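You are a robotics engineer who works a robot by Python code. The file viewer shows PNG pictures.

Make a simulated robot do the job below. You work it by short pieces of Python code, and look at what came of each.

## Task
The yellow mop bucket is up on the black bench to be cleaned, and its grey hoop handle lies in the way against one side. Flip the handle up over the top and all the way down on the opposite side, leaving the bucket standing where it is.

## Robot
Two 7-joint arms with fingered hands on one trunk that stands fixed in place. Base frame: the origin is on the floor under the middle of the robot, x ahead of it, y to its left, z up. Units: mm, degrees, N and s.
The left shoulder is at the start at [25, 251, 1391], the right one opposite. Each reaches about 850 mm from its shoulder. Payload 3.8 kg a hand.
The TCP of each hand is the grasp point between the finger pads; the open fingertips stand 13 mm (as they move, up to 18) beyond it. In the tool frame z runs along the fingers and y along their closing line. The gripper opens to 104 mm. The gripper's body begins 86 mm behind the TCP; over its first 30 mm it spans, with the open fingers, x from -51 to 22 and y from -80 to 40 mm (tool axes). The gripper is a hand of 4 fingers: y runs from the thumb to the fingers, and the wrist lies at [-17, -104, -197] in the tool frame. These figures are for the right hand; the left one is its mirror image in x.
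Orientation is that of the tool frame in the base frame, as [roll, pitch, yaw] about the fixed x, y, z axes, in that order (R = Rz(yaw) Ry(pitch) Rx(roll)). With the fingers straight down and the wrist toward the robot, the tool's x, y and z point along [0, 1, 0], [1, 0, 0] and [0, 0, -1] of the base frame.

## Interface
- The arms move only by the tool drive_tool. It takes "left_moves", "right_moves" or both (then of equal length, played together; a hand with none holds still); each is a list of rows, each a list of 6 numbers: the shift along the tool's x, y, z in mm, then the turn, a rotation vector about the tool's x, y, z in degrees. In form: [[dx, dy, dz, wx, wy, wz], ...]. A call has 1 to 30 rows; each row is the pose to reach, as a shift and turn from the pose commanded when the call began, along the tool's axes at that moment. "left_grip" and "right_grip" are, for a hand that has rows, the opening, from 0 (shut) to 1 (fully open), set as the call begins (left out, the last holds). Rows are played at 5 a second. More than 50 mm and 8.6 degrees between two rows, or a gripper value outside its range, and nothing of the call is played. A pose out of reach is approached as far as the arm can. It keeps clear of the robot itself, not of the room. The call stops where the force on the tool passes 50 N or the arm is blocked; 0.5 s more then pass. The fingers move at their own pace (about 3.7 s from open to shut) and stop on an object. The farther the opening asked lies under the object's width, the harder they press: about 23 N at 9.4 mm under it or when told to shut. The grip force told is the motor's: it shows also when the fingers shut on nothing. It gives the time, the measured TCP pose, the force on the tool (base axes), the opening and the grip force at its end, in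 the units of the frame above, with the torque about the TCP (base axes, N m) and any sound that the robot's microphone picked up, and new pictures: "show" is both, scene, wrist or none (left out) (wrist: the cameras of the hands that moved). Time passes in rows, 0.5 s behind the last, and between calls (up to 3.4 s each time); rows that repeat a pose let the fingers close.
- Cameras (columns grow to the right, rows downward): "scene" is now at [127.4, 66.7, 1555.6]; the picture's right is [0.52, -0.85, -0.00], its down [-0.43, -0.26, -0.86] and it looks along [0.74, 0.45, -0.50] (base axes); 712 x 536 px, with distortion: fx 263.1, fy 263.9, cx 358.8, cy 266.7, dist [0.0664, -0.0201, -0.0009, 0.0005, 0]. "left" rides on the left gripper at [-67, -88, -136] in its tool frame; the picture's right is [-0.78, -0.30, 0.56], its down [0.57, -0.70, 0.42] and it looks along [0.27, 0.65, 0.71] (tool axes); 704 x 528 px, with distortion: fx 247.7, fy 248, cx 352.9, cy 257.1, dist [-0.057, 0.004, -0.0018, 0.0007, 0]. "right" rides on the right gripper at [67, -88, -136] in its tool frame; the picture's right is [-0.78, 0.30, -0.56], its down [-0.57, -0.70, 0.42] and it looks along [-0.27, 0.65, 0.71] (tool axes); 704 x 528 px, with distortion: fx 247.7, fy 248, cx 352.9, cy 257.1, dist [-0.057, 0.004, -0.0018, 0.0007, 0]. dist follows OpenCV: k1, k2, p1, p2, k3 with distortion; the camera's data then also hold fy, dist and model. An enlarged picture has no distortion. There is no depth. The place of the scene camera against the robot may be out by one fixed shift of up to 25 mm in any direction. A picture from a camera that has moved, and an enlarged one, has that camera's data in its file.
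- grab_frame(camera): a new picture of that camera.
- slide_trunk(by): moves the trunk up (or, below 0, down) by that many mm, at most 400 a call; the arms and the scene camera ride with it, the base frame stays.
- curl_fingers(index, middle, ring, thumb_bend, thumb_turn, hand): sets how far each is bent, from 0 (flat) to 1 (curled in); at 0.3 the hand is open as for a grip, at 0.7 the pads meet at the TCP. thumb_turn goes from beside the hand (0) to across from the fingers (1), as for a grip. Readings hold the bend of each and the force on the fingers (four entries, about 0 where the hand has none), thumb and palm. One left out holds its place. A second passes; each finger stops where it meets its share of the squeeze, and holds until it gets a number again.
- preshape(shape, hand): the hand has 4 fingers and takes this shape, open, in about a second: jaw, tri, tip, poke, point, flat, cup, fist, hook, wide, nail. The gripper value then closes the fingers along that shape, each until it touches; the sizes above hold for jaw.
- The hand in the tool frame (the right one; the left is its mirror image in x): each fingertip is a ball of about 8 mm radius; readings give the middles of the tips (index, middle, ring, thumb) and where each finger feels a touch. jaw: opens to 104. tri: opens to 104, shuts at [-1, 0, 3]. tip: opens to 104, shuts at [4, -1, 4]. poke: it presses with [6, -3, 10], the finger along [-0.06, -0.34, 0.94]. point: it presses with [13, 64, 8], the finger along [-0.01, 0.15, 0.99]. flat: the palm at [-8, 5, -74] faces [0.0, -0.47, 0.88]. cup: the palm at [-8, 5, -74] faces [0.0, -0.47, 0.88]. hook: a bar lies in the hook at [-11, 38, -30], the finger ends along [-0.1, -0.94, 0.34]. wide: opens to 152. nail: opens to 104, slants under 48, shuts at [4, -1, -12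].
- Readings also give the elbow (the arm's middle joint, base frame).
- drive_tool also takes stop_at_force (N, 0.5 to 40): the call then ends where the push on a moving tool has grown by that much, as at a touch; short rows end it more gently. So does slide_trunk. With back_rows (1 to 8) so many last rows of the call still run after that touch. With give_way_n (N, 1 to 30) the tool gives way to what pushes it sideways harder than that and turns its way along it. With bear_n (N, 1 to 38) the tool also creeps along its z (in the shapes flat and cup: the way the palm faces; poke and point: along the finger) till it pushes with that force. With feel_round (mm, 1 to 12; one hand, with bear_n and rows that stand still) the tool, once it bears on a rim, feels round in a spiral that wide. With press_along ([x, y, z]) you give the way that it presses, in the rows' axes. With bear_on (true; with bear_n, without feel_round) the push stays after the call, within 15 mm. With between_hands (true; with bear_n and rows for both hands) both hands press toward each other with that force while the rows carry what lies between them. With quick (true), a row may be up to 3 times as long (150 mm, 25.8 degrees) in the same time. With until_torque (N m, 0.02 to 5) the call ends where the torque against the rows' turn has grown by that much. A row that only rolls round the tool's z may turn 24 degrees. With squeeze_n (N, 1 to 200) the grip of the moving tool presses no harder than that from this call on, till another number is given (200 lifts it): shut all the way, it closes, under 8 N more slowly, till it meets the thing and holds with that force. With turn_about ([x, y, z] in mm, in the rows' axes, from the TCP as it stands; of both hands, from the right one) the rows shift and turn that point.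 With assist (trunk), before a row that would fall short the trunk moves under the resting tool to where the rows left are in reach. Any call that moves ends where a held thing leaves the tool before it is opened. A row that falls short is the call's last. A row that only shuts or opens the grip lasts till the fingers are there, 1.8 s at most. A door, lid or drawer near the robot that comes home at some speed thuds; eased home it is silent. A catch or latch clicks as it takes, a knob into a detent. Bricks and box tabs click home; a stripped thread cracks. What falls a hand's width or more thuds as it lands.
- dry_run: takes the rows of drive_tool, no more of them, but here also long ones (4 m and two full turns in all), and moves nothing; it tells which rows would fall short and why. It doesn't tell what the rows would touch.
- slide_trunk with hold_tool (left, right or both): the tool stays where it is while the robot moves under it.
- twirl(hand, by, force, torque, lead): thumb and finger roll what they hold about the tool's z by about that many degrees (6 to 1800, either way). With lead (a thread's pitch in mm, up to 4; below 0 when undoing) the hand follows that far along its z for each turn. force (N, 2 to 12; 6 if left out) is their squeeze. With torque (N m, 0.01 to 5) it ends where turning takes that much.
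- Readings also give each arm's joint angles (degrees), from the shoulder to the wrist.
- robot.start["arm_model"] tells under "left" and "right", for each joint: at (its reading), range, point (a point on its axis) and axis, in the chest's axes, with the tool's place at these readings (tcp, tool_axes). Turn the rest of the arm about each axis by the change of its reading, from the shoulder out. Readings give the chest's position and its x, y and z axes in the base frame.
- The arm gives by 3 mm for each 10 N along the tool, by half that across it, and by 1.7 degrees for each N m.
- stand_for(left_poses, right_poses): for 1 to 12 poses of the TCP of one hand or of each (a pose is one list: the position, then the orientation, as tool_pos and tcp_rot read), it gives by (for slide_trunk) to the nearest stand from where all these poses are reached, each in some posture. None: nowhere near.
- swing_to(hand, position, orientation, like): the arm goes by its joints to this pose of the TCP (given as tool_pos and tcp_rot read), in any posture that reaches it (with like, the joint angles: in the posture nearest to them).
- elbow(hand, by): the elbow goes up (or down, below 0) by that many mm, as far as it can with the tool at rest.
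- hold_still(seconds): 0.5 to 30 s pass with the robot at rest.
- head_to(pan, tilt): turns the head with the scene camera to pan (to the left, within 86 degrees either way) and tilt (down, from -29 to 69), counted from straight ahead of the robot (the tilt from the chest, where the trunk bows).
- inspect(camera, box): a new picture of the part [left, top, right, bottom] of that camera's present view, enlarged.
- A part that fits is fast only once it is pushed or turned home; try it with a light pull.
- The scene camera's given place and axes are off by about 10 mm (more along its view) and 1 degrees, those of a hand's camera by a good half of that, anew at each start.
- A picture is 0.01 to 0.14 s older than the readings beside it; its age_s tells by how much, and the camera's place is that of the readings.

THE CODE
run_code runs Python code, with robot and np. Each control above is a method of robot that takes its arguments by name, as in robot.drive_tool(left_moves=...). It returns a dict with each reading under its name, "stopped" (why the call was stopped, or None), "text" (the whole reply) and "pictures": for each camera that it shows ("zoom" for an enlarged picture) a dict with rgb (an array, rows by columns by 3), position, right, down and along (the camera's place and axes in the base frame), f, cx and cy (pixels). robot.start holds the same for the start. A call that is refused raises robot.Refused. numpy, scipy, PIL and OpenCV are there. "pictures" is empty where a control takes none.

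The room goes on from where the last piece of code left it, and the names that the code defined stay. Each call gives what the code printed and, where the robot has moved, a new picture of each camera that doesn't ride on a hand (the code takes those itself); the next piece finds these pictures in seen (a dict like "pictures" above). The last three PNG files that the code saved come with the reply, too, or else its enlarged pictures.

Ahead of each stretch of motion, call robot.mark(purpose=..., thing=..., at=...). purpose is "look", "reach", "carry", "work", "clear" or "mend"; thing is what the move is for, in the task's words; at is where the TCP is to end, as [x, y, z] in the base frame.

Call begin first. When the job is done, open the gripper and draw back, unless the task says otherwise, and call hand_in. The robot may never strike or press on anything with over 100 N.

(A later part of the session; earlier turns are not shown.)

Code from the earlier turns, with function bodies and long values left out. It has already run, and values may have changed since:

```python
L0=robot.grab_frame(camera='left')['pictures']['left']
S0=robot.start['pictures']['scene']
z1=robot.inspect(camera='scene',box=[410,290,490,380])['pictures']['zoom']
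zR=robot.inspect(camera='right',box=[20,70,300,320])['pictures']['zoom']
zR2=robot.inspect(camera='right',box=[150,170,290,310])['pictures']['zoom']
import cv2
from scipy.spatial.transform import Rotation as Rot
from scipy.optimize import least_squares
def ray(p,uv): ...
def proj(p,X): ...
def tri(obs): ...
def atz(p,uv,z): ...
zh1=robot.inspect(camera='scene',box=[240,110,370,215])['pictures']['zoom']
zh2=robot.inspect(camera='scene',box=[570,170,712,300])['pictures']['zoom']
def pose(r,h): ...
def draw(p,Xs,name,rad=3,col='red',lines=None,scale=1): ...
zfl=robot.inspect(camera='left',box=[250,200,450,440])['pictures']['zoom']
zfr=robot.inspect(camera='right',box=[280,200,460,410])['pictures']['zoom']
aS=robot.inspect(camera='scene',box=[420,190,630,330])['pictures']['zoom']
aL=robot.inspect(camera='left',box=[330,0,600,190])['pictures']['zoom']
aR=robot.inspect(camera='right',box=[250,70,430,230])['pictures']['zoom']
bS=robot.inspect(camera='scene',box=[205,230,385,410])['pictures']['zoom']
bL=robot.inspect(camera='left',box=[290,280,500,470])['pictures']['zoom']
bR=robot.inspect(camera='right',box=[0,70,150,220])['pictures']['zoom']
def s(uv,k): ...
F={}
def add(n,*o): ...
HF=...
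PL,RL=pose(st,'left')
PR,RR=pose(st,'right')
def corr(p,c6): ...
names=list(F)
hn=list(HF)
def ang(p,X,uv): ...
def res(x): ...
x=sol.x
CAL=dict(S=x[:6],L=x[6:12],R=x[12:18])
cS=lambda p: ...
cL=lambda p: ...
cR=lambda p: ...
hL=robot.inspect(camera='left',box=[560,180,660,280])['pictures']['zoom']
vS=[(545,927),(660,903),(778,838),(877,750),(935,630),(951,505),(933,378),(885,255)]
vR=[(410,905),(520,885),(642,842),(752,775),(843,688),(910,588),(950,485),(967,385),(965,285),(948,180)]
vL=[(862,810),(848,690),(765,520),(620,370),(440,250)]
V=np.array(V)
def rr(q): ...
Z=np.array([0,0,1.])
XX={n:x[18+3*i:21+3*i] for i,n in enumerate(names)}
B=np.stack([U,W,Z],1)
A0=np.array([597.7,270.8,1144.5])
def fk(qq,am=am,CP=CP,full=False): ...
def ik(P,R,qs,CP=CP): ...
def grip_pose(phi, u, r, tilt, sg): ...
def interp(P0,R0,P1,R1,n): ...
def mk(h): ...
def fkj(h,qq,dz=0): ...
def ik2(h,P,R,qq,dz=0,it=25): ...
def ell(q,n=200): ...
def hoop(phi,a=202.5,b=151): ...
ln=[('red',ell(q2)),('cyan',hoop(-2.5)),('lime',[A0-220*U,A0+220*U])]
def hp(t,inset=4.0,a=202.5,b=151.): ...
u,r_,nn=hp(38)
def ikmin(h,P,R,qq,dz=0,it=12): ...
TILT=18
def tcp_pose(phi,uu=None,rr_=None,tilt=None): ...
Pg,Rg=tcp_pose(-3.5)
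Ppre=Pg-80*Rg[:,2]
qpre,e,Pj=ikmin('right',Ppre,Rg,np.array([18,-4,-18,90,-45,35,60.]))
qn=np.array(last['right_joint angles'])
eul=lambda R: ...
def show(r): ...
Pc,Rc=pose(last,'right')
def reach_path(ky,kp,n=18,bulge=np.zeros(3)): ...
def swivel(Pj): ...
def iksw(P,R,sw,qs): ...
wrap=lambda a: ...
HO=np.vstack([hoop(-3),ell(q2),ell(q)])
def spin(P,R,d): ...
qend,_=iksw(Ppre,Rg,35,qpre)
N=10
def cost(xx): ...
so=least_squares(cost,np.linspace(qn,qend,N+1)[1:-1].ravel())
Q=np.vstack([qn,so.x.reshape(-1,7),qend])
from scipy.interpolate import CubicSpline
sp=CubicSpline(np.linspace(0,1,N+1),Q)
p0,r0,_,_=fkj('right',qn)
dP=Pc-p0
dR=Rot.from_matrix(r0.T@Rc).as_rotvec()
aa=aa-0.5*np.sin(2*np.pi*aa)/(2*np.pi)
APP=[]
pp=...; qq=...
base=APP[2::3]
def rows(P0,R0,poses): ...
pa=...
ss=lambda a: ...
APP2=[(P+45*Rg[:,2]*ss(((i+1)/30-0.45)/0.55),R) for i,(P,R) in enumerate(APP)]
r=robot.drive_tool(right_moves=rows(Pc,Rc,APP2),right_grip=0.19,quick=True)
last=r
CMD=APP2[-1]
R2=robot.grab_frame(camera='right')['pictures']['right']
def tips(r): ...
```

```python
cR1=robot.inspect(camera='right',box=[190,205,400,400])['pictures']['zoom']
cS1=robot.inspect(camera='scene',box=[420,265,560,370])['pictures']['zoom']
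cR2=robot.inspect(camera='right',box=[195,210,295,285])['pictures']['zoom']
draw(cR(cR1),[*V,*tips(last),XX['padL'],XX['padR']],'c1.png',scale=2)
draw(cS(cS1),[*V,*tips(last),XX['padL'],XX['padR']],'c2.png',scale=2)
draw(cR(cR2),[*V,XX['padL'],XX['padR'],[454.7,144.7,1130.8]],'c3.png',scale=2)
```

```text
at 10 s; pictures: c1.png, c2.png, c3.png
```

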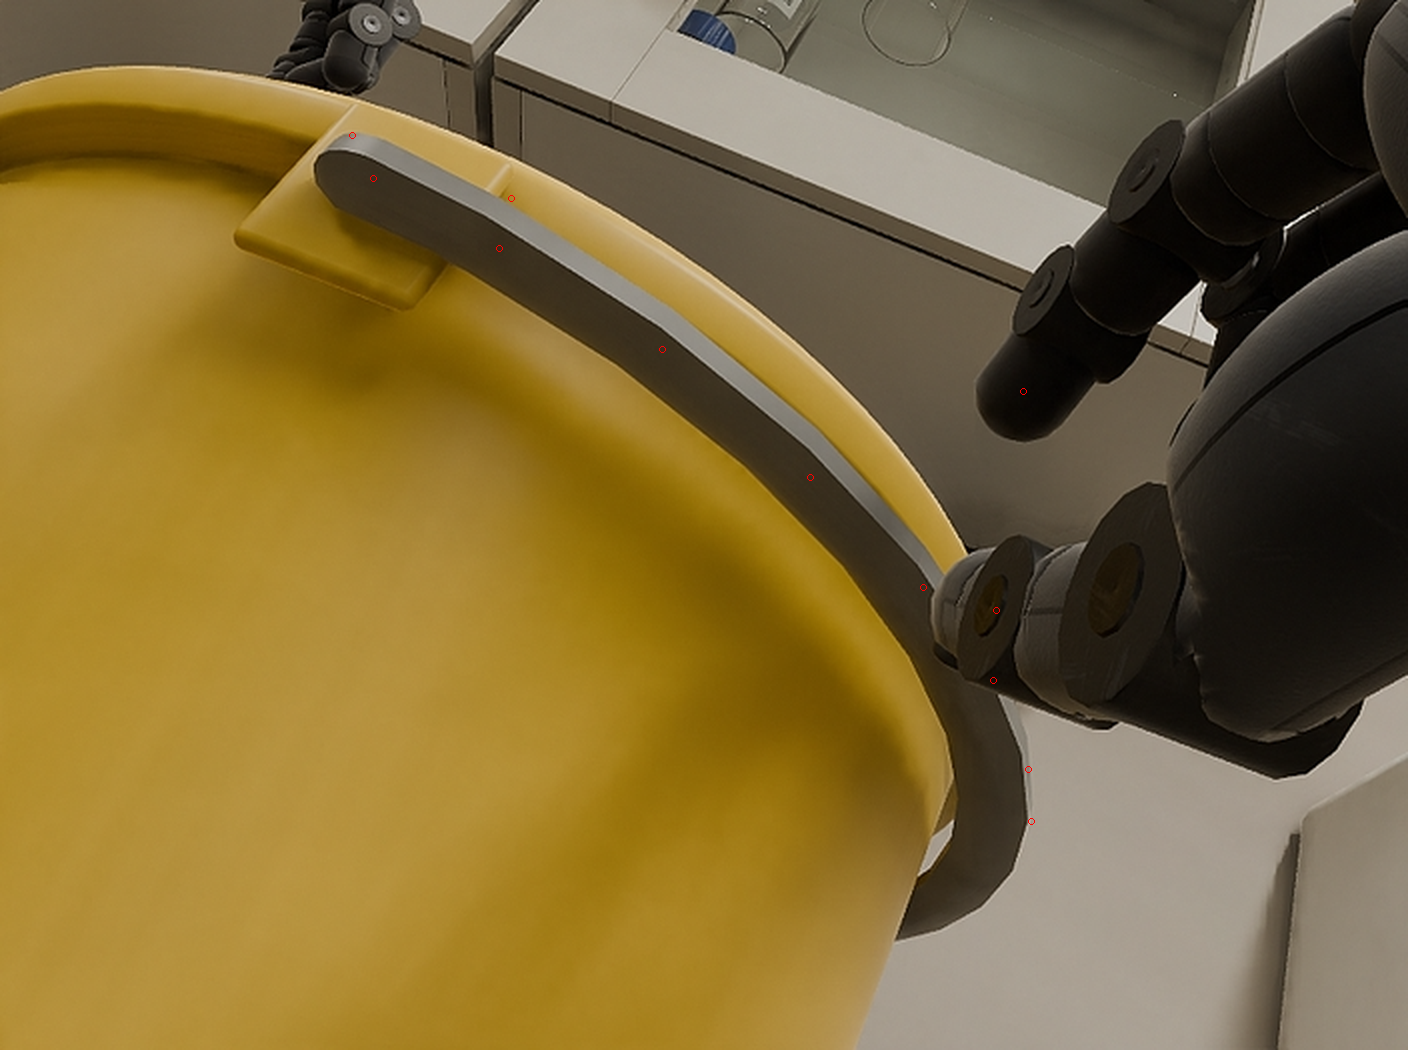

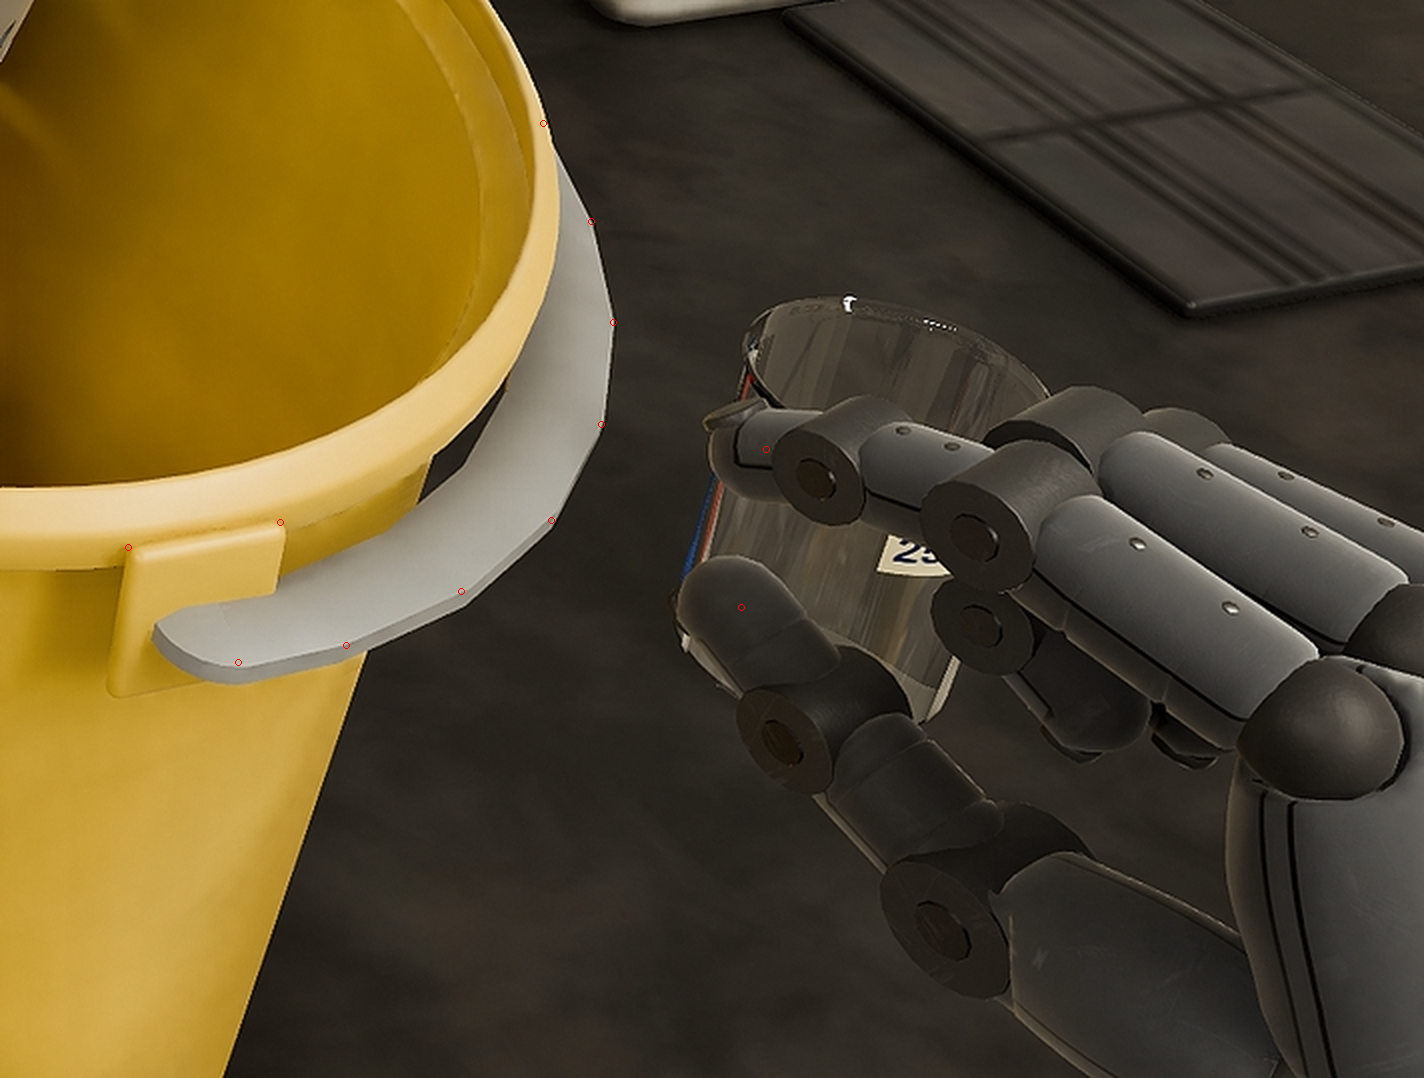

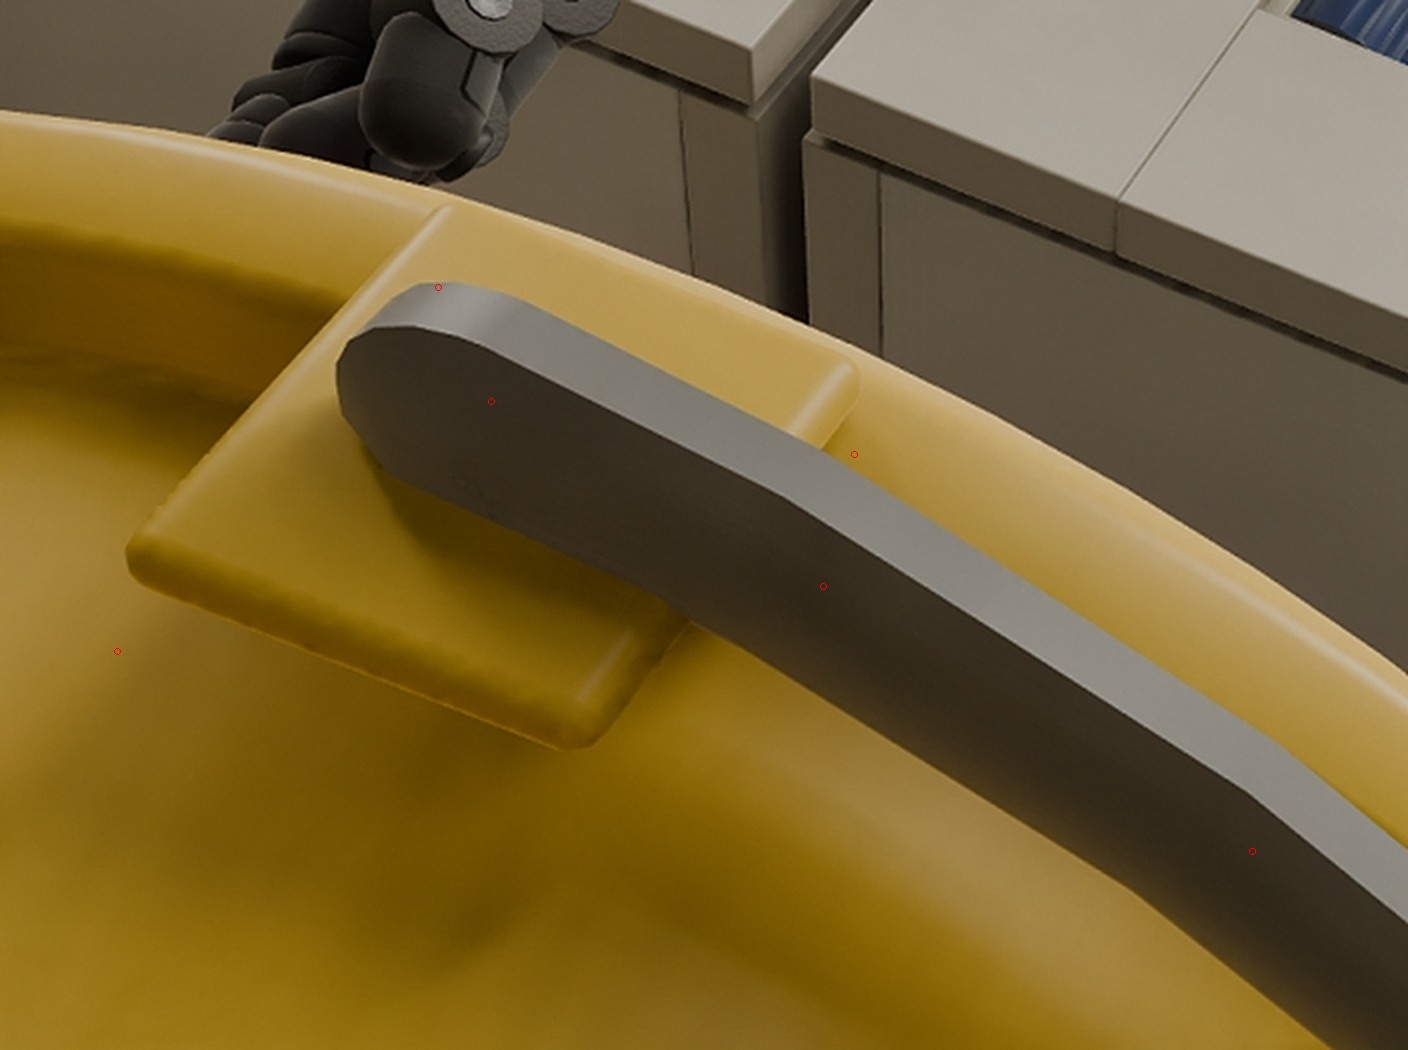

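```python
F2={n:[(c+'0',p,uv) for c,p,uv in o] for n,o in F.items()}
def add2(n,c,p,uv,k=2): F2.setdefault(n,[]).append((c,p,s(uv,k)))
for i in range(8):
    add2(f'v{i}','S0',z1,vS[i]);add2(f'v{i}','R0',zR2,vR[i])
    if i<5: add2(f'v{i}','L0',hL,vL[i])
add2('padBL','S0',z1,(421,943));add2('padBL','R0',zR2,(325,880));add2('padBL','L0',hL,(690,935))
for n,uv in dict(padL=(443,208),padR=(845,365),padBL=(135,548),v0=(515,298),v1=(822,450),v2=(1283,745),b0=(478,344),b1=(787,497),b2=(1252,793)).items(): add2(n,'R1',cR2,uv)
for n,uv in dict(v3=(820,433),v4=(925,545),I1=(1140,168),I2=(1041,288),T1=(1117,588),T2=(990,604)).items(): add2(n,'R1',cR1,uv)
for n,uv in dict(padL=(133,551),padR=(281,527),padBL=(110,693),v0=(236,667),v1=(347,645),v2=(460,594),v3=(550,519),v4=(603,424),v5=(614,322),v6=(593,221),b0=(234,683),b1=(346,657),b2=(463,607),I2=(815,478),I1=(974,537),T2=(782,741),T1=(943,930),matL=(1190,308)).items(): add2(n,'S1',cS1,uv)
add2('knob','S0',S0,(297,53),1);add2('knob','L0',L0,(24,138),1);add2('knob','R1',R2,(265,266));add2('cap','R1',R2,(735,908))
n2=list(F2);X0=np.array([tri([(corr(p,CAL[c[0]]),uv) for c,p,uv in F2[n]])[0] for n in n2])
Pn,Rn=pose(last,'right');ft=np.array(last['right_fingertips'])
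def mv(p,d6,c):
    q_=dict(p);Rm=cv2.Rodrigues(np.radians(d6[3:]))[0]
    q_['position']=c+Rm@(p['position']-c)+d6[:3]
    for k in('right','down','along'): q_[k]=Rm@p[k]
    return q_
VW=['S0','L0','R0','S1','R1'];CEN=dict(S0=S0['position'],S1=cS1['position'],L0=PL,R0=PR,R1=Pn)
def unpack(x): return dict(S=x[:6],L=x[6:12],R=x[12:18]),dict(zip(VW,x[18:48].reshape(5,6))),x[48:48+3*len(n2)].reshape(-1,3),x[48+3*len(n2):].reshape(-1,3)
def res2(x):
    C,D,X,H=unpack(x);ch={}
    def cam(c,p):
        if id(p) not in ch: ch[id(p)]=mv(corr(p,C[c[0]]),D[c],CEN[c])
        return ch[id(p)]
    def hp_(c,R,h): return CEN[c]+D[c][:3]+cv2.Rodrigues(np.radians(D[c][3:]))[0]@R@h
    r=[C['S'][:3]/15,C['S'][3:]/0.8,C['L'][:3]/[4,4,8],C['L'][3:]/0.45,C['R'][:3]/[4,4,8],C['R'][3:]/0.45]
    r+=[D[c]/[1.2,1.2,1.2,.12,.12,.12] for c in VW]
    for n,Xi in zip(n2,X):
        for c,p,uv in F2[n]: r.append(ang(cam(c,p),Xi,uv)/(0.25 if 'dist' in p else 0.13 if c=='R1' or n[0]=='v' else 0.06))
    for n,h in zip(hn,H):
        o=HF[n];XL=hp_('L0',RL,h*[-1,1,1]);XR=hp_('R0',RR,h);w=0.5 if n[:2] in('ti','tm') else 0.25
        r+=[ang(cam('L0',zfl),XL,s(o[0],1.5))/w,ang(cam('S0',zh1),XL,o[1])/w*2,ang(cam('R0',zfr),XR,s(o[2],1.5))/w,ang(cam('S0',zh2),XR,o[3])/w*1.5]
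    r+=[(H[hn.index('ti')]-[12.1,59,3])/1,(H[hn.index('tm')]-[-11,59.6,4])/1]
    r+=[ang(cam('R1',cR1),hp_('R1',Rn,ft[0]),s((1023,393),2))/.25,ang(cam('S1',cS1),hp_('R1',Rn,ft[0]),s((757,452),2))/.12,ang(cam('S1',cS1),hp_('R1',Rn,ft[3]),s((737,607),2))/.12]
    r.append([(X[n2.index('lidL')][2]-X[n2.index('lidR')][2])/1.5,(X[n2.index('matL')][2]-X[n2.index('matR')][2])/1.5])
    return np.concatenate(r)
sol2=least_squares(res2,np.concatenate([x[:18],np.zeros(30),X0.ravel(),x[18+3*len(names):]]),loss='soft_l1')
C2,D2,X2,H2=unpack(sol2.x);print(C2,D2,sol2.cost,np.abs(sol2.fun).max())
Y=dict(zip(n2,X2))
for n in n2[17:]+['tabR2']: print(n,Y[n],(Y[n]-A0)@B)
```

```text
{'S': array([-17.9,  17.6,  -0.9,   0.1,   0. ,   0.5]), 'L': array([-1.6, -4.7, -0.5,  0. , -0.2,  0. ]), 'R': array([ -2.5,   0.6, -14. ,  -0.1,   0. ,  -0.3])} {'S0': array([-0.3,  0. ,  0. , -0. ,  0. ,  0. ]), 'L0': array([ 0.4, -0.2, -0.6,  0. , -0. ,  0. ]), 'R0': array([-1.2,  0.2,  0.6,  0. ,  0. ,  0.1]), 'S1': array([ 0.2,  0. , -0.1,  0. , -0. , -0. ]), 'R1': array([ 0.6,  0. ,  0.1,  0. ,  0. , -0. ])} 194.06413397879612 73.02791418757062
funnel [ 848.8  603.4 1028.1] [ 412.8   56.8 -116.4]
padL [ 452.   144.5 1163.3] [-192.3   14.1   18.8]
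padR [ 469.   126.6 1163.1] [-193.   -10.6   18.6]
v0 [ 451.9  125.8 1149.5] [-205.7    1.     5. ]
v1 [ 465.1  113.5 1148.3] [-205.   -17.1    3.8]
v2 [ 489.2  100.4 1146.5] [-197.3  -43.4    2. ]
v3 [ 517.    91.9 1144.3] [-183.7  -69.1   -0.2]
v4 [ 546.9   89.9 1143.8] [-164.   -91.7   -0.7]
v5 [ 578.5   93.5 1143.8] [-139.1 -111.5   -0.7]
v6 [ 611.6  103.  1142.9] [-109.1 -128.3   -1.6]
v7 [ 641.2  117.4 1143.8] [ -78.  -139.1   -0.7]
padBL [ 451.6  143.7 1134.9] [-193.1   13.7   -9.6]
b0 [ 451.9  126.  1145.9] [-205.5    1.     1.4]
b1 [ 465.3  113.7 1145.3] [-204.7  -17.2    0.8]
b2 [ 489.4  100.4 1143.2] [-197.1  -43.5   -1.3]
I1 [ 503.3   38.  1174.3] [-231.6  -97.5   29.8]
I2 [ 516.2   58.7 1167.3] [-207.7  -92.    22.8]
T1 [ 499.    24.5 1104.7] [-244.1 -103.9  -39.8]
T2 [ 517.5   52.1 1114.6] [-211.5  -97.6  -29.9]
knob [ 542.2  460.8 1611.6] [ 95.4 173.4 467.1]
tabR2 [ 713.8  206.4 1188.9] [  36.3 -127.7   44.4]
at 10 s; pictures: none, as the robot has not moved
```

```python
F2['knob']=F2['knob'][:2]
sol2=least_squares(res2,sol2.x,loss='soft_l1')
C2,D2,X2,H2=unpack(sol2.x);print(C2,D2,sol2.cost,np.abs(sol2.fun).max())
Y=dict(zip(n2,X2))
for n in n2[18:]+['tabR2','matL']: print(n,Y[n],(Y[n]-A0)@B)
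CAL=C2
cam=lambda c,p:mv(corr(p,C2[c[0]]),D2[c],CEN[c])
rim=[(cam('S0',z1),[s(a,2) for a in [(0,765),(200,806),(400,821),(745,690),(800,635),(850,560)]]),
(cam('R0',zR2),[s(a,2) for a in [(0,775),(150,808),(300,824),(715,712),(800,627)]]),
(cam('L0',hL),[s(a,2) for a in [(600,1048),(660,950),(700,850)]]),
(cam('L0',bL),[s(a,2) for a in [(1100,238),(1250,247),(1400,234),(900,195),(660,40)]]),
(cam('S0',bS),[s(a,2) for a in [(1000,520),(1100,655),(1200,716),(1320,756)]]),
(cam('S1',cS1),[s(a,2) for a in [(0,566),(100,568),(432,456),(505,380),(540,305)]]),
(cam('R1',cR1),[s(a,2) for a in [(0,122),(100,103),(200,108),(300,130),(953,790),(948,845)]])]
so=least_squares(rr,[594,270,.787,186,138,1158,2],loss='soft_l1');q2=so.x;print(q2,np.degrees(q2[2]),q2[6],so.fun)
T={}
T['Ln']=tri([(cam('S0',bS),s((970,328),2)),(cam('L0',bL),s((833,140),2)),(cam('R0',bR),s((641,487),2))])
T['Lf']=tri([(cam('S0',bS),s((957,268),2)),(cam('L0',bL),s((695,103),2)),(cam('R0',bR),s((645,338),2))])
T['Rf']=tri([(cam('S0',aS),s((72,551),2)),(cam('L0',aL),s((488,987),2)),(cam('R0',aR),s((45,475),2))])
T['Fl']=tri([(cam('S0',bS),s((1135,130),2)),(cam('L0',zfl),s((588,137),1.5)),(cam('R0',bR),s((1221,204),2))])
T['Fr']=tri([(cam('S0',bS),s((1228,120),2)),(cam('L0',zfl),s((612,76),1.5)),(cam('R0',zR),(406,76))])
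for k,(X,e) in T.items(): print(k,(X-A0)@B,e)
V=np.array([Y[f'v{i}'] for i in range(8)]);E=ell(q2,2000)
print([round(np.linalg.norm((E-v)[:,:2],axis=1).min(),1) for v in V],(np.array([*q2[:2],q2[5]])-A0)@B)
```

```text
{'S': array([-17.1,  16.9,  -0.9,  -0. ,  -0.1,   0.6]), 'L': array([-1.7, -5.2, -0.2, -0.1, -0.2,  0.1]), 'R': array([ -1.9,   0.3, -13.5,  -0.1,  -0.2,  -0.3])} {'S0': array([-0.1, -0.1,  0. , -0. ,  0. ,  0. ]), 'L0': array([ 0.6, -0.4, -0.3,  0. ,  0. ,  0. ]), 'R0': array([-1. ,  0. ,  0.5,  0. ,  0. ,  0. ]), 'S1': array([ 0.1,  0.1, -0.1,  0. , -0. , -0. ]), 'R1': array([ 0.3,  0.3, -0.1, -0. ,  0. , -0. ])} 32.38819592294158 3.2661377224184625
padL [ 451.8  144.8 1163.1] [-192.3   14.4   18.6]
padR [ 468.8  126.9 1163. ] [-193.   -10.3   18.5]
v0 [ 451.7  126.1 1149.3] [-205.6    1.3    4.8]
v1 [ 464.9  113.8 1148.1] [-204.9  -16.8    3.6]
v2 [ 488.9  100.6 1146.3] [-197.3  -43.1    1.8]
v3 [ 516.6   92.2 1144.2] [-183.7  -68.6   -0.3]
v4 [ 546.5   90.2 1143.6] [-164.   -91.2   -0.9]
v5 [ 578.2   93.8 1143.5] [-139.1 -111.1   -1. ]
v6 [ 611.3  103.3 1142.5] [-109.1 -127.8   -2. ]
v7 [ 640.8  117.7 1143.3] [ -78.  -138.6   -1.2]
padBL [ 451.4  144.  1134.7] [-193.1   14.1   -9.8]
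b0 [ 451.7  126.2 1145.8] [-205.5    1.3    1.3]
b1 [ 465.1  113.9 1145.1] [-204.7  -16.9    0.6]
b2 [ 489.1  100.7 1143. ] [-197.2  -43.2   -1.5]
I1 [ 503.    38.3 1174.2] [-231.6  -97.    29.7]
I2 [ 515.9   59.  1167.1] [-207.8  -91.5   22.6]
T1 [ 498.6   24.7 1104.7] [-244.3 -103.5  -39.8]
T2 [ 517.1   52.3 1114.5] [-211.7  -97.2  -30. ]
knob [ 619.9  520.  1631. ] [192.2 160.1 486.5]
tabR2 [ 713.6  206.7 1188.3] [  36.4 -127.3   43.8]
matL [1040.2  -50.3  907.4] [  84.9 -540.1 -237.1]
[ 599.1  269.9    0.8  190.4  139.3 1157.5    2. ] 42.995723742789245 2.0014684875469433 [ 0.3 -1.3  0.1 -0.3 -0.1  0.3 -0.4 -0.9 -0.   1.8 -0.4  0.   0.2  0.9 -0.6 -0.4 -0.4  0.5 -0.2  0.1  4.5  2.7  0.1 -0.8  0.2 -0.1 -0.  -0.1 -1.1
 -0.2  0.4  0.4 -8.8  1.4]
Ln [ 34.1 129.9  46.4] [1.2 1.9 2.4]
Lf [ 83.2 128.5  44.2] [0.8 0.8 0.3]
Rf [  84.9 -129.7   42.3] [0.8 0.3 0.7]
Fl [186.   23.2  44. ] [1.  0.7 1.1]
Fr [185.1 -24.1  44.1] [0.5 0.4 0.2]
[np.float64(15.6), np.float64(16.4), np.float64(15.9), np.float64(15.7), np.float64(14.6), np.float64(13.5), np.float64(12.5), np.float64(10.7)] [ 0.3 -1.6 13. ]
at 10 s; pictures: none, as the robot has not moved
```

```python
A0=A0+B@[-3.5,0.8,3.2];th=np.radians(44.75);U=np.array([np.cos(th),np.sin(th),0]);W=np.array([-U[1],U[0],0]);B=np.stack([U,W,Z],1)
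print(A0,(V-A0)@B)
q2=np.array([A0[0],A0[1],th,186.5,137.5,1157.5,2.0])
TT=36
def thumb_pose(phi,depth,below,tilt=TILT,thumb=np.array([-0.1,-17.3,3.1])):
    uu,rr_,_=hp(TT,depth,202,150.5);P,R=grip_pose(phi,uu,rr_,tilt,1)
    return P-below*R[:,1]-R@thumb,R
Pn,Rn=pose(last,'right')
Pt,Rt=thumb_pose(-3.3,1.3,14.0);print(Pt,Rn.T@(Pt-Pn))
d=Rn.T@(Pt-Pn);rv=Rot.from_matrix(Rn.T@Rt).as_rotvec()
pa=[(Pn+Rn@(d*[min(1,a*1.4),min(1,a*1.4),a]),Rn@Rot.from_rotvec(rv*a).as_matrix()) for a in (.12,.28,.45,.6,.74,.86,.95,1)]
print(robot.dry_run(right_moves=rows(Pn,Rn,pa[3::4]+[thumb_pose(f,3,14) for f in np.linspace(0,190,28)]))['text'])
r=robot.drive_tool(right_moves=rows(Pn,Rn,pa),stop_at_force=4);last=r;show(r)
def look(r,phi,boxS,boxR=[250,210,410,370]):
    a=robot.inspect(camera='right',box=boxR)['pictures']['zoom'];b=robot.inspect(camera='scene',box=boxS)['pictures']['zoom']
    ln=[('red',ell(q2)),('cyan',hoop(phi,202,150.5)),('lime',[A0-205*U,A0-180*U])]
    draw(cR(a),tips(r),'c1.png',lines=ln,scale=2);draw(cS(b),tips(r),'c2.png',lines=ln,scale=2);print((tips(r)-A0)@B);return a,b
lk=look(r,-3.3,[420,275,520,350])
```

```text
[ 594.7  268.9 1147.7] [[-202.1   -0.8    1.6]
 [-201.3  -18.8    0.4]
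 [-193.6  -45.1   -1.4]
 [-179.8  -70.5   -3.5]
 [-160.   -93.    -4.1]
 [-134.9 -112.7   -4.2]
 [-104.8 -129.3   -5.2]
 [ -73.6 -139.9   -4.4]]
[ 539.4   89.6 1145.9] [ 7.8  3.2 29.6]
every row is in reach
right fingertips at the last pose, as now bent (base frame): [[430.0, 206.0, 1113.0], [375.0, 203.0, 1127.0], [359.0, 217.0, 1127.0], [422.0, 217.0, 1146.0]]
stopped None
time: 11.8
right_tool_pos: [542.3, 88.5, 1145.3]
right_tcp_rot: [88.8, -3.3, 152.8]
right_contact_force: [-0.4, 0.4, -0.1]
right_wrist_torque: [0.01, 0.0, -0.01]
right_width: 18.0
right_grip_force: 0.1
right_shape: tip
right_bend: [0.63, 0.93, 0.95, 0.63, 1.0]
right_finger forces: [0.2, 0.0, 0.0, 0.0, 0.0, 0.0]
right_fingertips: [[7.6, 16.2, 3.3], [-11.1, -2.7, -46.0], [-30.1, -7.2, -54.5], [-0.1, -17.3, 3.1]]
right_touch: [[13.4, 16.7, 13.1], -, -, -]
right_joint angles: [45.8, 15.7, -64.5, 77.9, 35.3, 40.7, 16.1]
right_elbow: [262.2, -312.2, 1066.6]
right joints allow a turn about the tool's z of: [50.0, -180.0]
trunk travel left (down, up): [-442.0, 315.0]
chest position: [19.3, 1.5, 1290.0]
chest axes: [[0.9989, -0.0001, -0.0459], [0.0, 1.0, -0.0011], [0.0459, 0.0011, 0.9989]]
head pan, tilt: [31.2, 30.1]
[[-163.4  -84.    14.3]
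 [-161.2  -89.3  -19.6]]
at 12 s; pictures: scene, c1.png, c2.png
```

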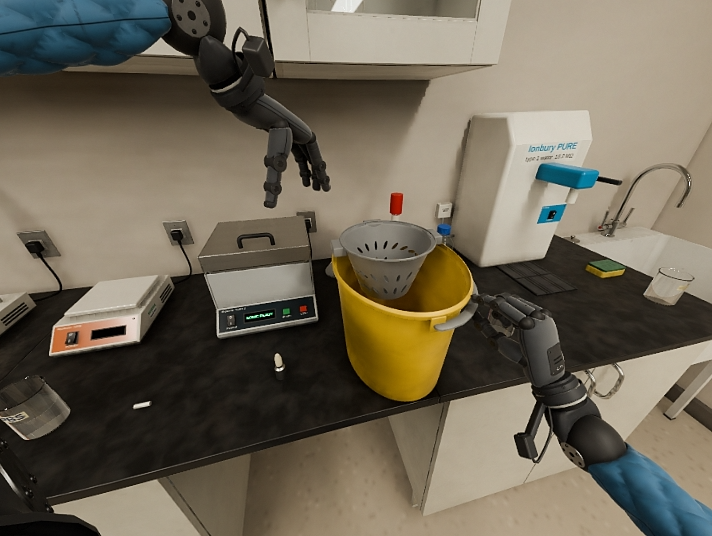

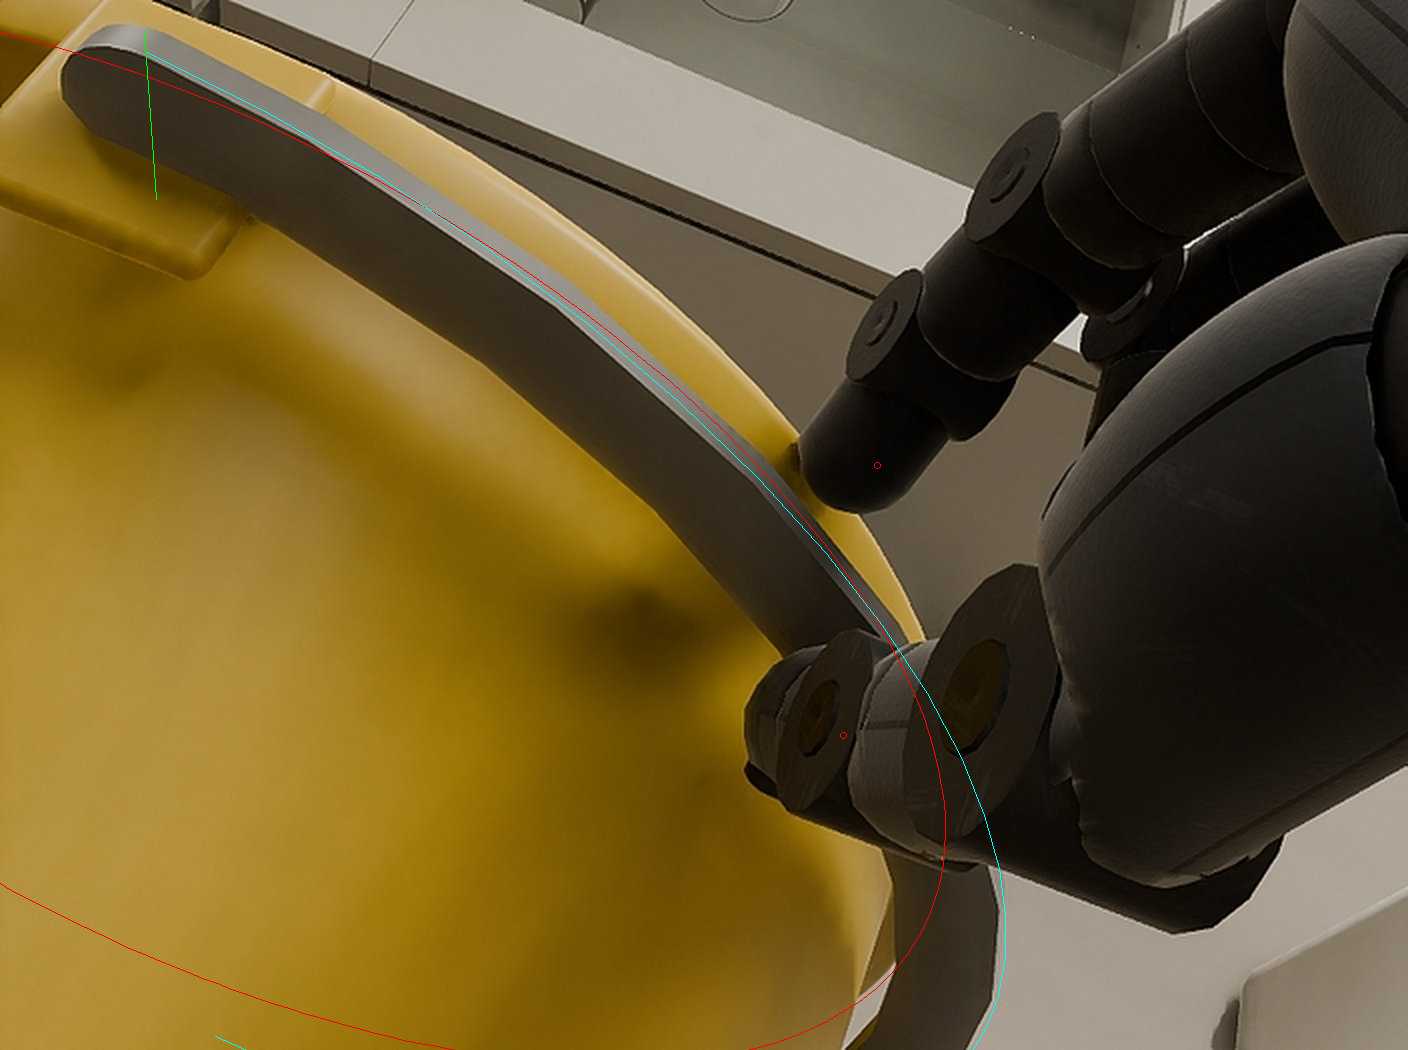

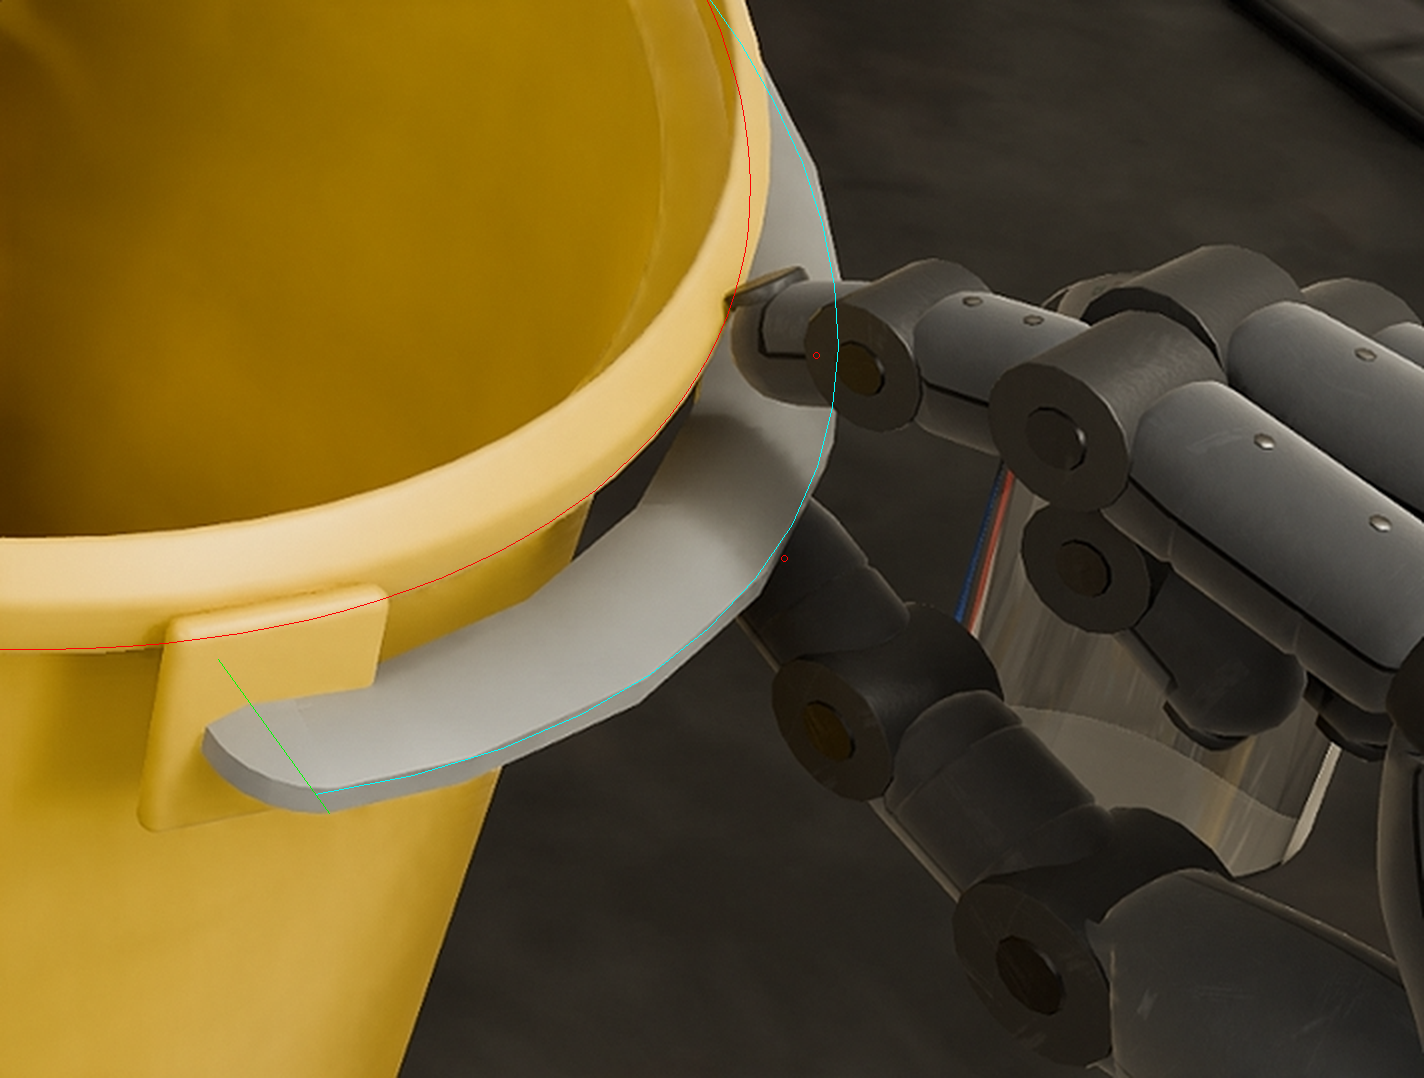

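```python
CMD=(np.array([541.4,89.2,1145.2]),Rt)
def go(poses,**k):
    global CMD,last
    r=robot.drive_tool(right_moves=rows(*CMD,poses),**k);last=r
    CMD=poses[-1] if r['stopped'] is None else pose(r,'right')
    show(r);print('cmd',CMD[0],np.round(eul(CMD[1]),1));return r
fs=[-4,-2,.5,3.5,6.5,10,13.5,17,20.5,24,28,32,36,40,44,48,52,55]
pa=[thumb_pose(f,2+4.5*ss((f-26)/26),10.7) for f in fs]
robot.mark(purpose='work',thing='grey hoop handle: flip it over the top and down the opposite side',at=[float(a) for a in thumb_pose(184,1,11,thumb=np.array([0,-11.5,3.]))[0]])
r=go(pa,stop_at_force=10)
lk=look(r,55,[385,215,535,345])
```

```text
stopped None
time: 16.3
right_tool_pos: [511.9, 124.6, 1221.2]
right_tcp_rot: [114.0, 51.2, 164.4]
right_contact_force: [-0.2, 0.7, -0.3]
right_wrist_torque: [0.0, 0.01, 0.03]
right_width: 21.0
right_grip_force: 0.0
right_shape: tip
right_bend: [0.63, 0.93, 0.95, 0.61, 1.0]
right_finger forces: [0.1, 0.0, 0.1, 0.0, 0.4, 0.0]
right_fingertips: [[7.6, 16.2, 3.3], [-11.1, -2.7, -46.0], [-30.1, -7.2, -54.5], [0.2, -18.1, 1.6]]
right_touch: [-, -, -, [-0.1, -10.7, 2.0]]
right_joint angles: [80.3, 25.5, -84.7, 94.6, 14.5, 17.6, 13.8]
right_elbow: [334.0, -364.4, 1230.6]
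right joints allow a turn about the tool's z of: [70.0, -150.0]
trunk travel left (down, up): [-442.0, 315.0]
chest position: [20.2, 1.7, 1290.6]
chest axes: [[0.9989, 0.0, -0.0462], [0.0, 1.0, -0.0011], [0.0462, 0.0011, 0.9989]]
head pan, tilt: [31.2, 30.1]
cmd [ 510.2  124.3 1220.9] [113.8  51.2 164.3]
[[-159.6  -26.2   76. ]
 [-158.9  -58.7   62.6]]
at 16 s; pictures: scene, c1.png, c2.png
```

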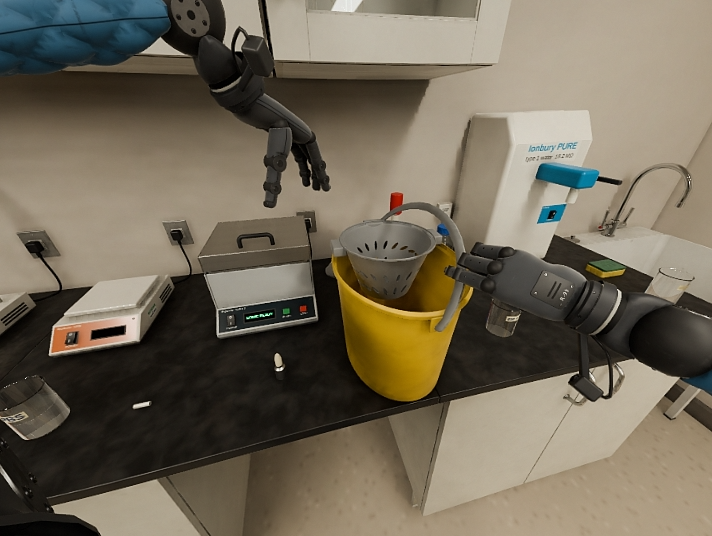

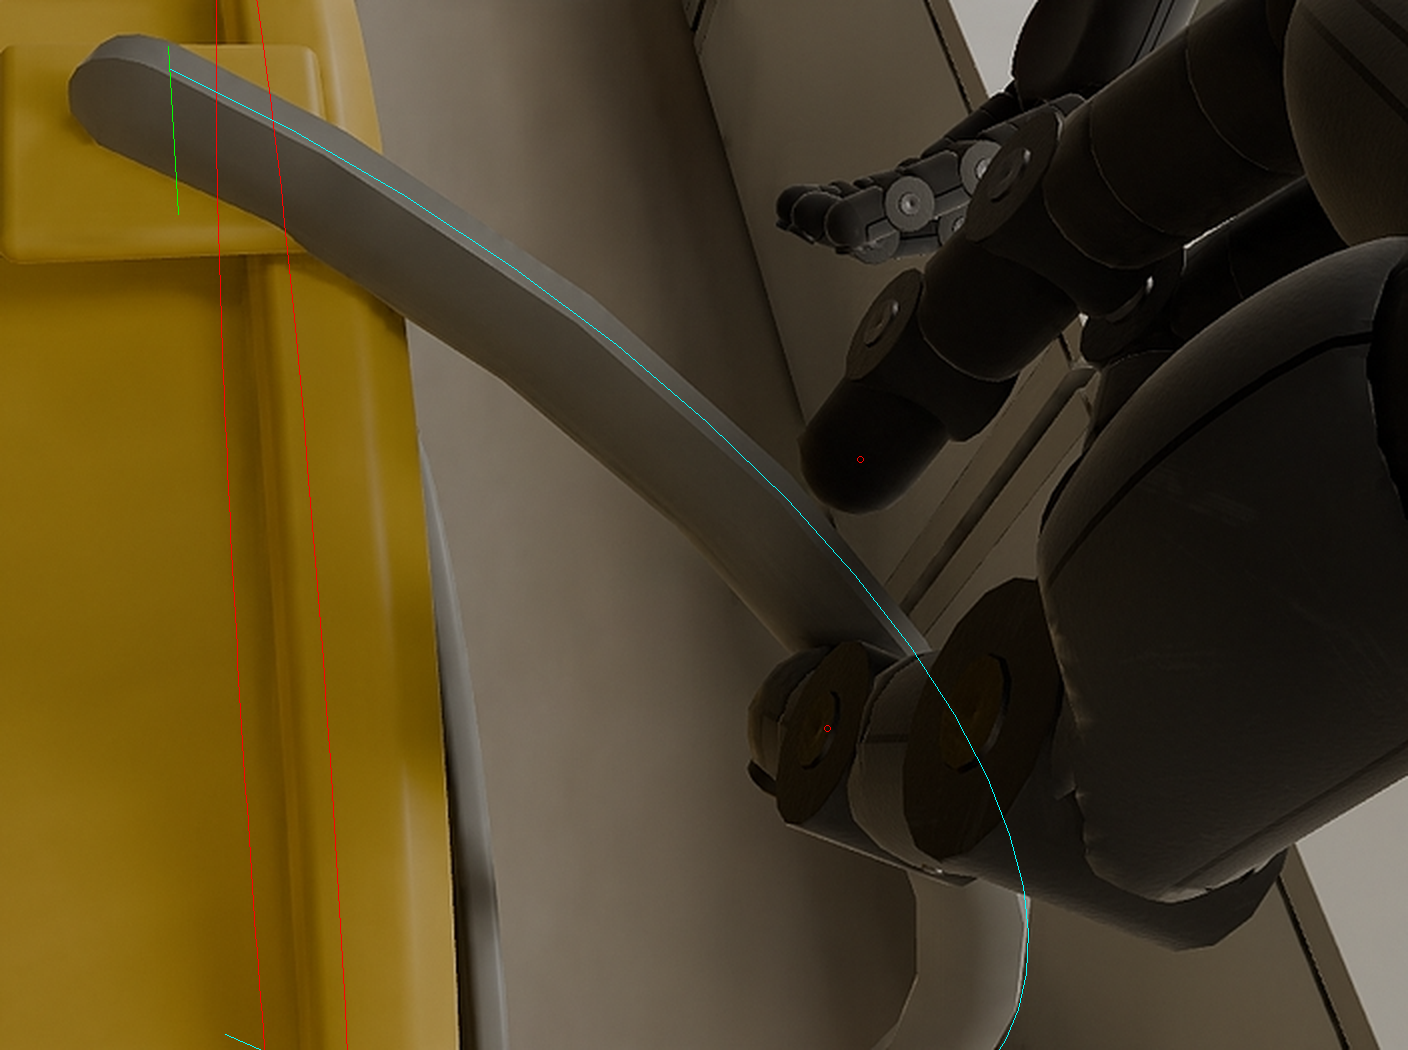

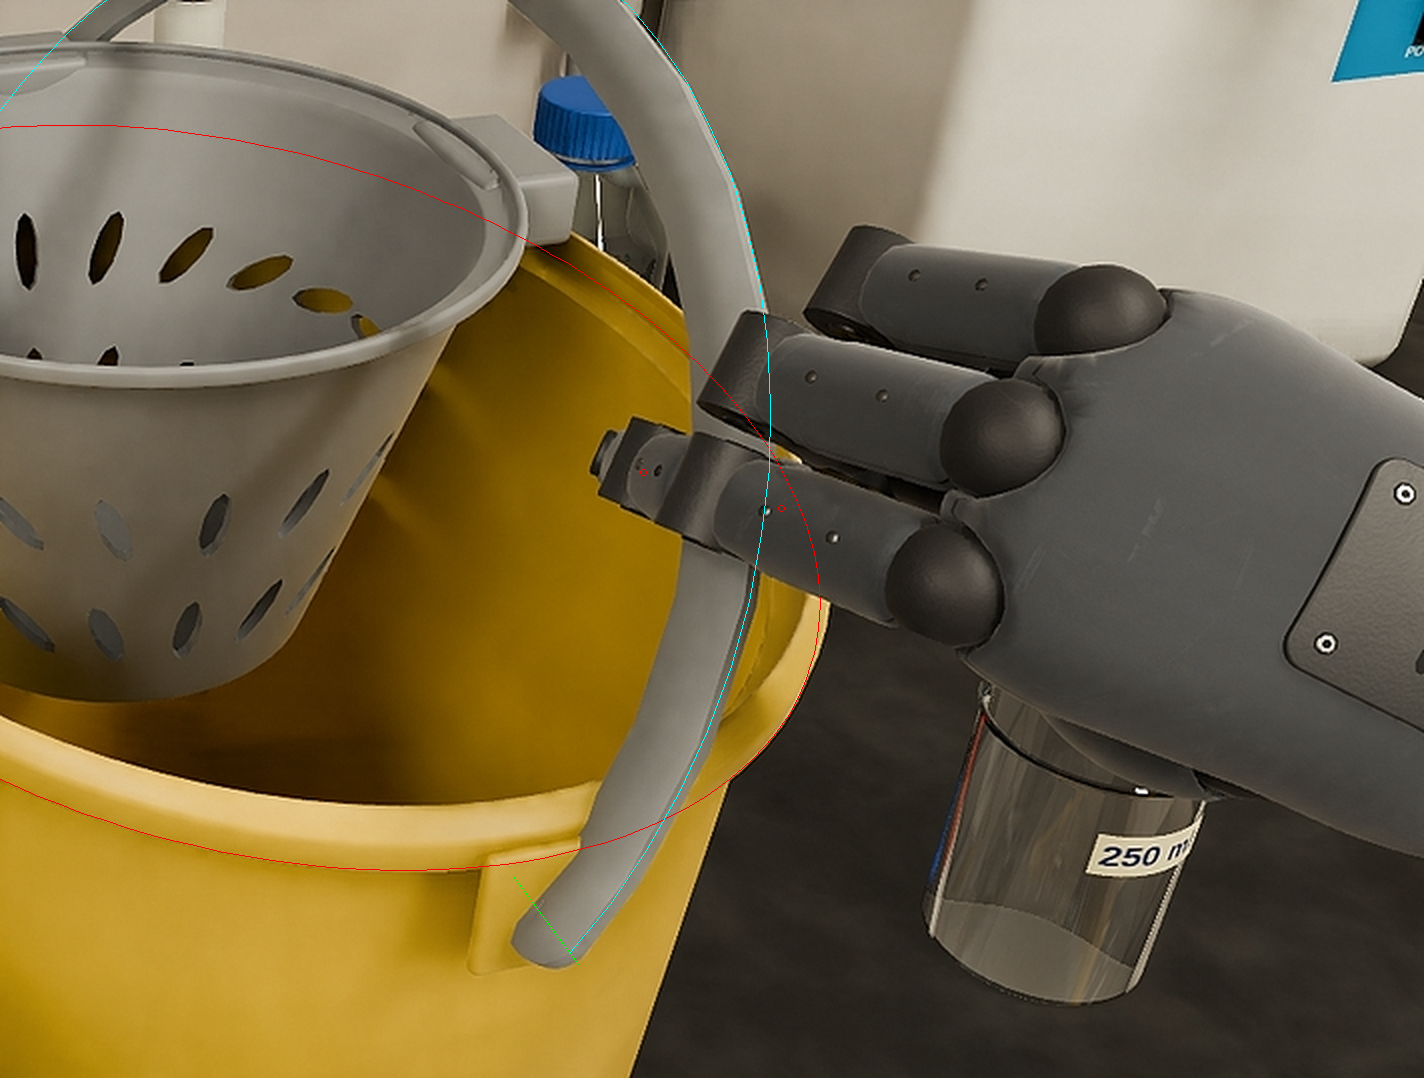

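```python
def seg(f,dep): return thumb_pose(f,dep,10.7+6.6*ss((f-55)/30)) if False else thumb_pose(f,dep,10.7+6.6*ss((f-55)/30))
fs=np.linspace(55,145,25)[1:]
pa=[seg(f,np.interp(f,[55,100,145],[6.5,4,0.7])) for f in fs]
t_=robot.dry_run(right_moves=rows(*CMD,pa+[seg(f,-1) for f in np.linspace(152,190,6)]))['text'];print(t_)
assert 'every row' in t_
r=go(pa,right_grip=0.085,stop_at_force=10)
lk=look(r,146,[320,205,480,345])
L2=robot.grab_frame(camera='left')['pictures']['left']
draw(cL(L2),tips(r),'c3.png',lines=[('red',ell(q2)),('cyan',hoop(146,202,150.5))],scale=2)
```

```text
every row is in reach
right fingertips at the last pose, as now bent (base frame): [[424.0, 207.0, 1118.0], [369.0, 204.0, 1130.0], [353.0, 217.0, 1131.0], [414.0, 218.0, 1150.0]]
stopped None
time: 22.1
right_tool_pos: [426.8, 204.5, 1199.1]
right_tcp_rot: [-102.5, 33.2, -67.2]
right_contact_force: [-0.1, 1.4, -0.5]
right_wrist_torque: [-0.02, 0.02, -0.01]
right_width: 10.4
right_grip_force: 0.1
right_shape: tip
right_bend: [0.69, 0.94, 0.97, 0.66, 1.0]
right_finger forces: [0.5, 0.1, 0.1, 0.0, 0.1, 0.0]
right_fingertips: [[8.3, 9.8, 4.1], [-11.4, -4.1, -48.2], [-29.3, -6.6, -56.3], [0.0, -13.2, 2.9]]
right_touch: [[8.3, 3.7, 4.1], -, -, -]
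right_joint angles: [152.1, -19.6, -128.5, 106.9, 28.3, -13.0, 6.4]
right_elbow: [202.3, -120.6, 1532.7]
right joints allow a turn about the tool's z of: [160.0, 0.0]
trunk travel left (down, up): [-442.0, 315.0]
chest position: [19.4, 2.6, 1289.9]
chest axes: [[0.999, -0.0001, -0.0454], [0.0, 1.0, -0.0021], [0.0454, 0.0021, 0.999]]
head pan, tilt: [31.2, 30.1]
cmd [ 425.6  203.8 1198.7] [-102.2   33.1  -66.9]
[[-163.3   70.6   38.1]
 [-161.8   64.1   61.7]]
at 22 s; pictures: scene, c1.png, c2.png, c3.png
```

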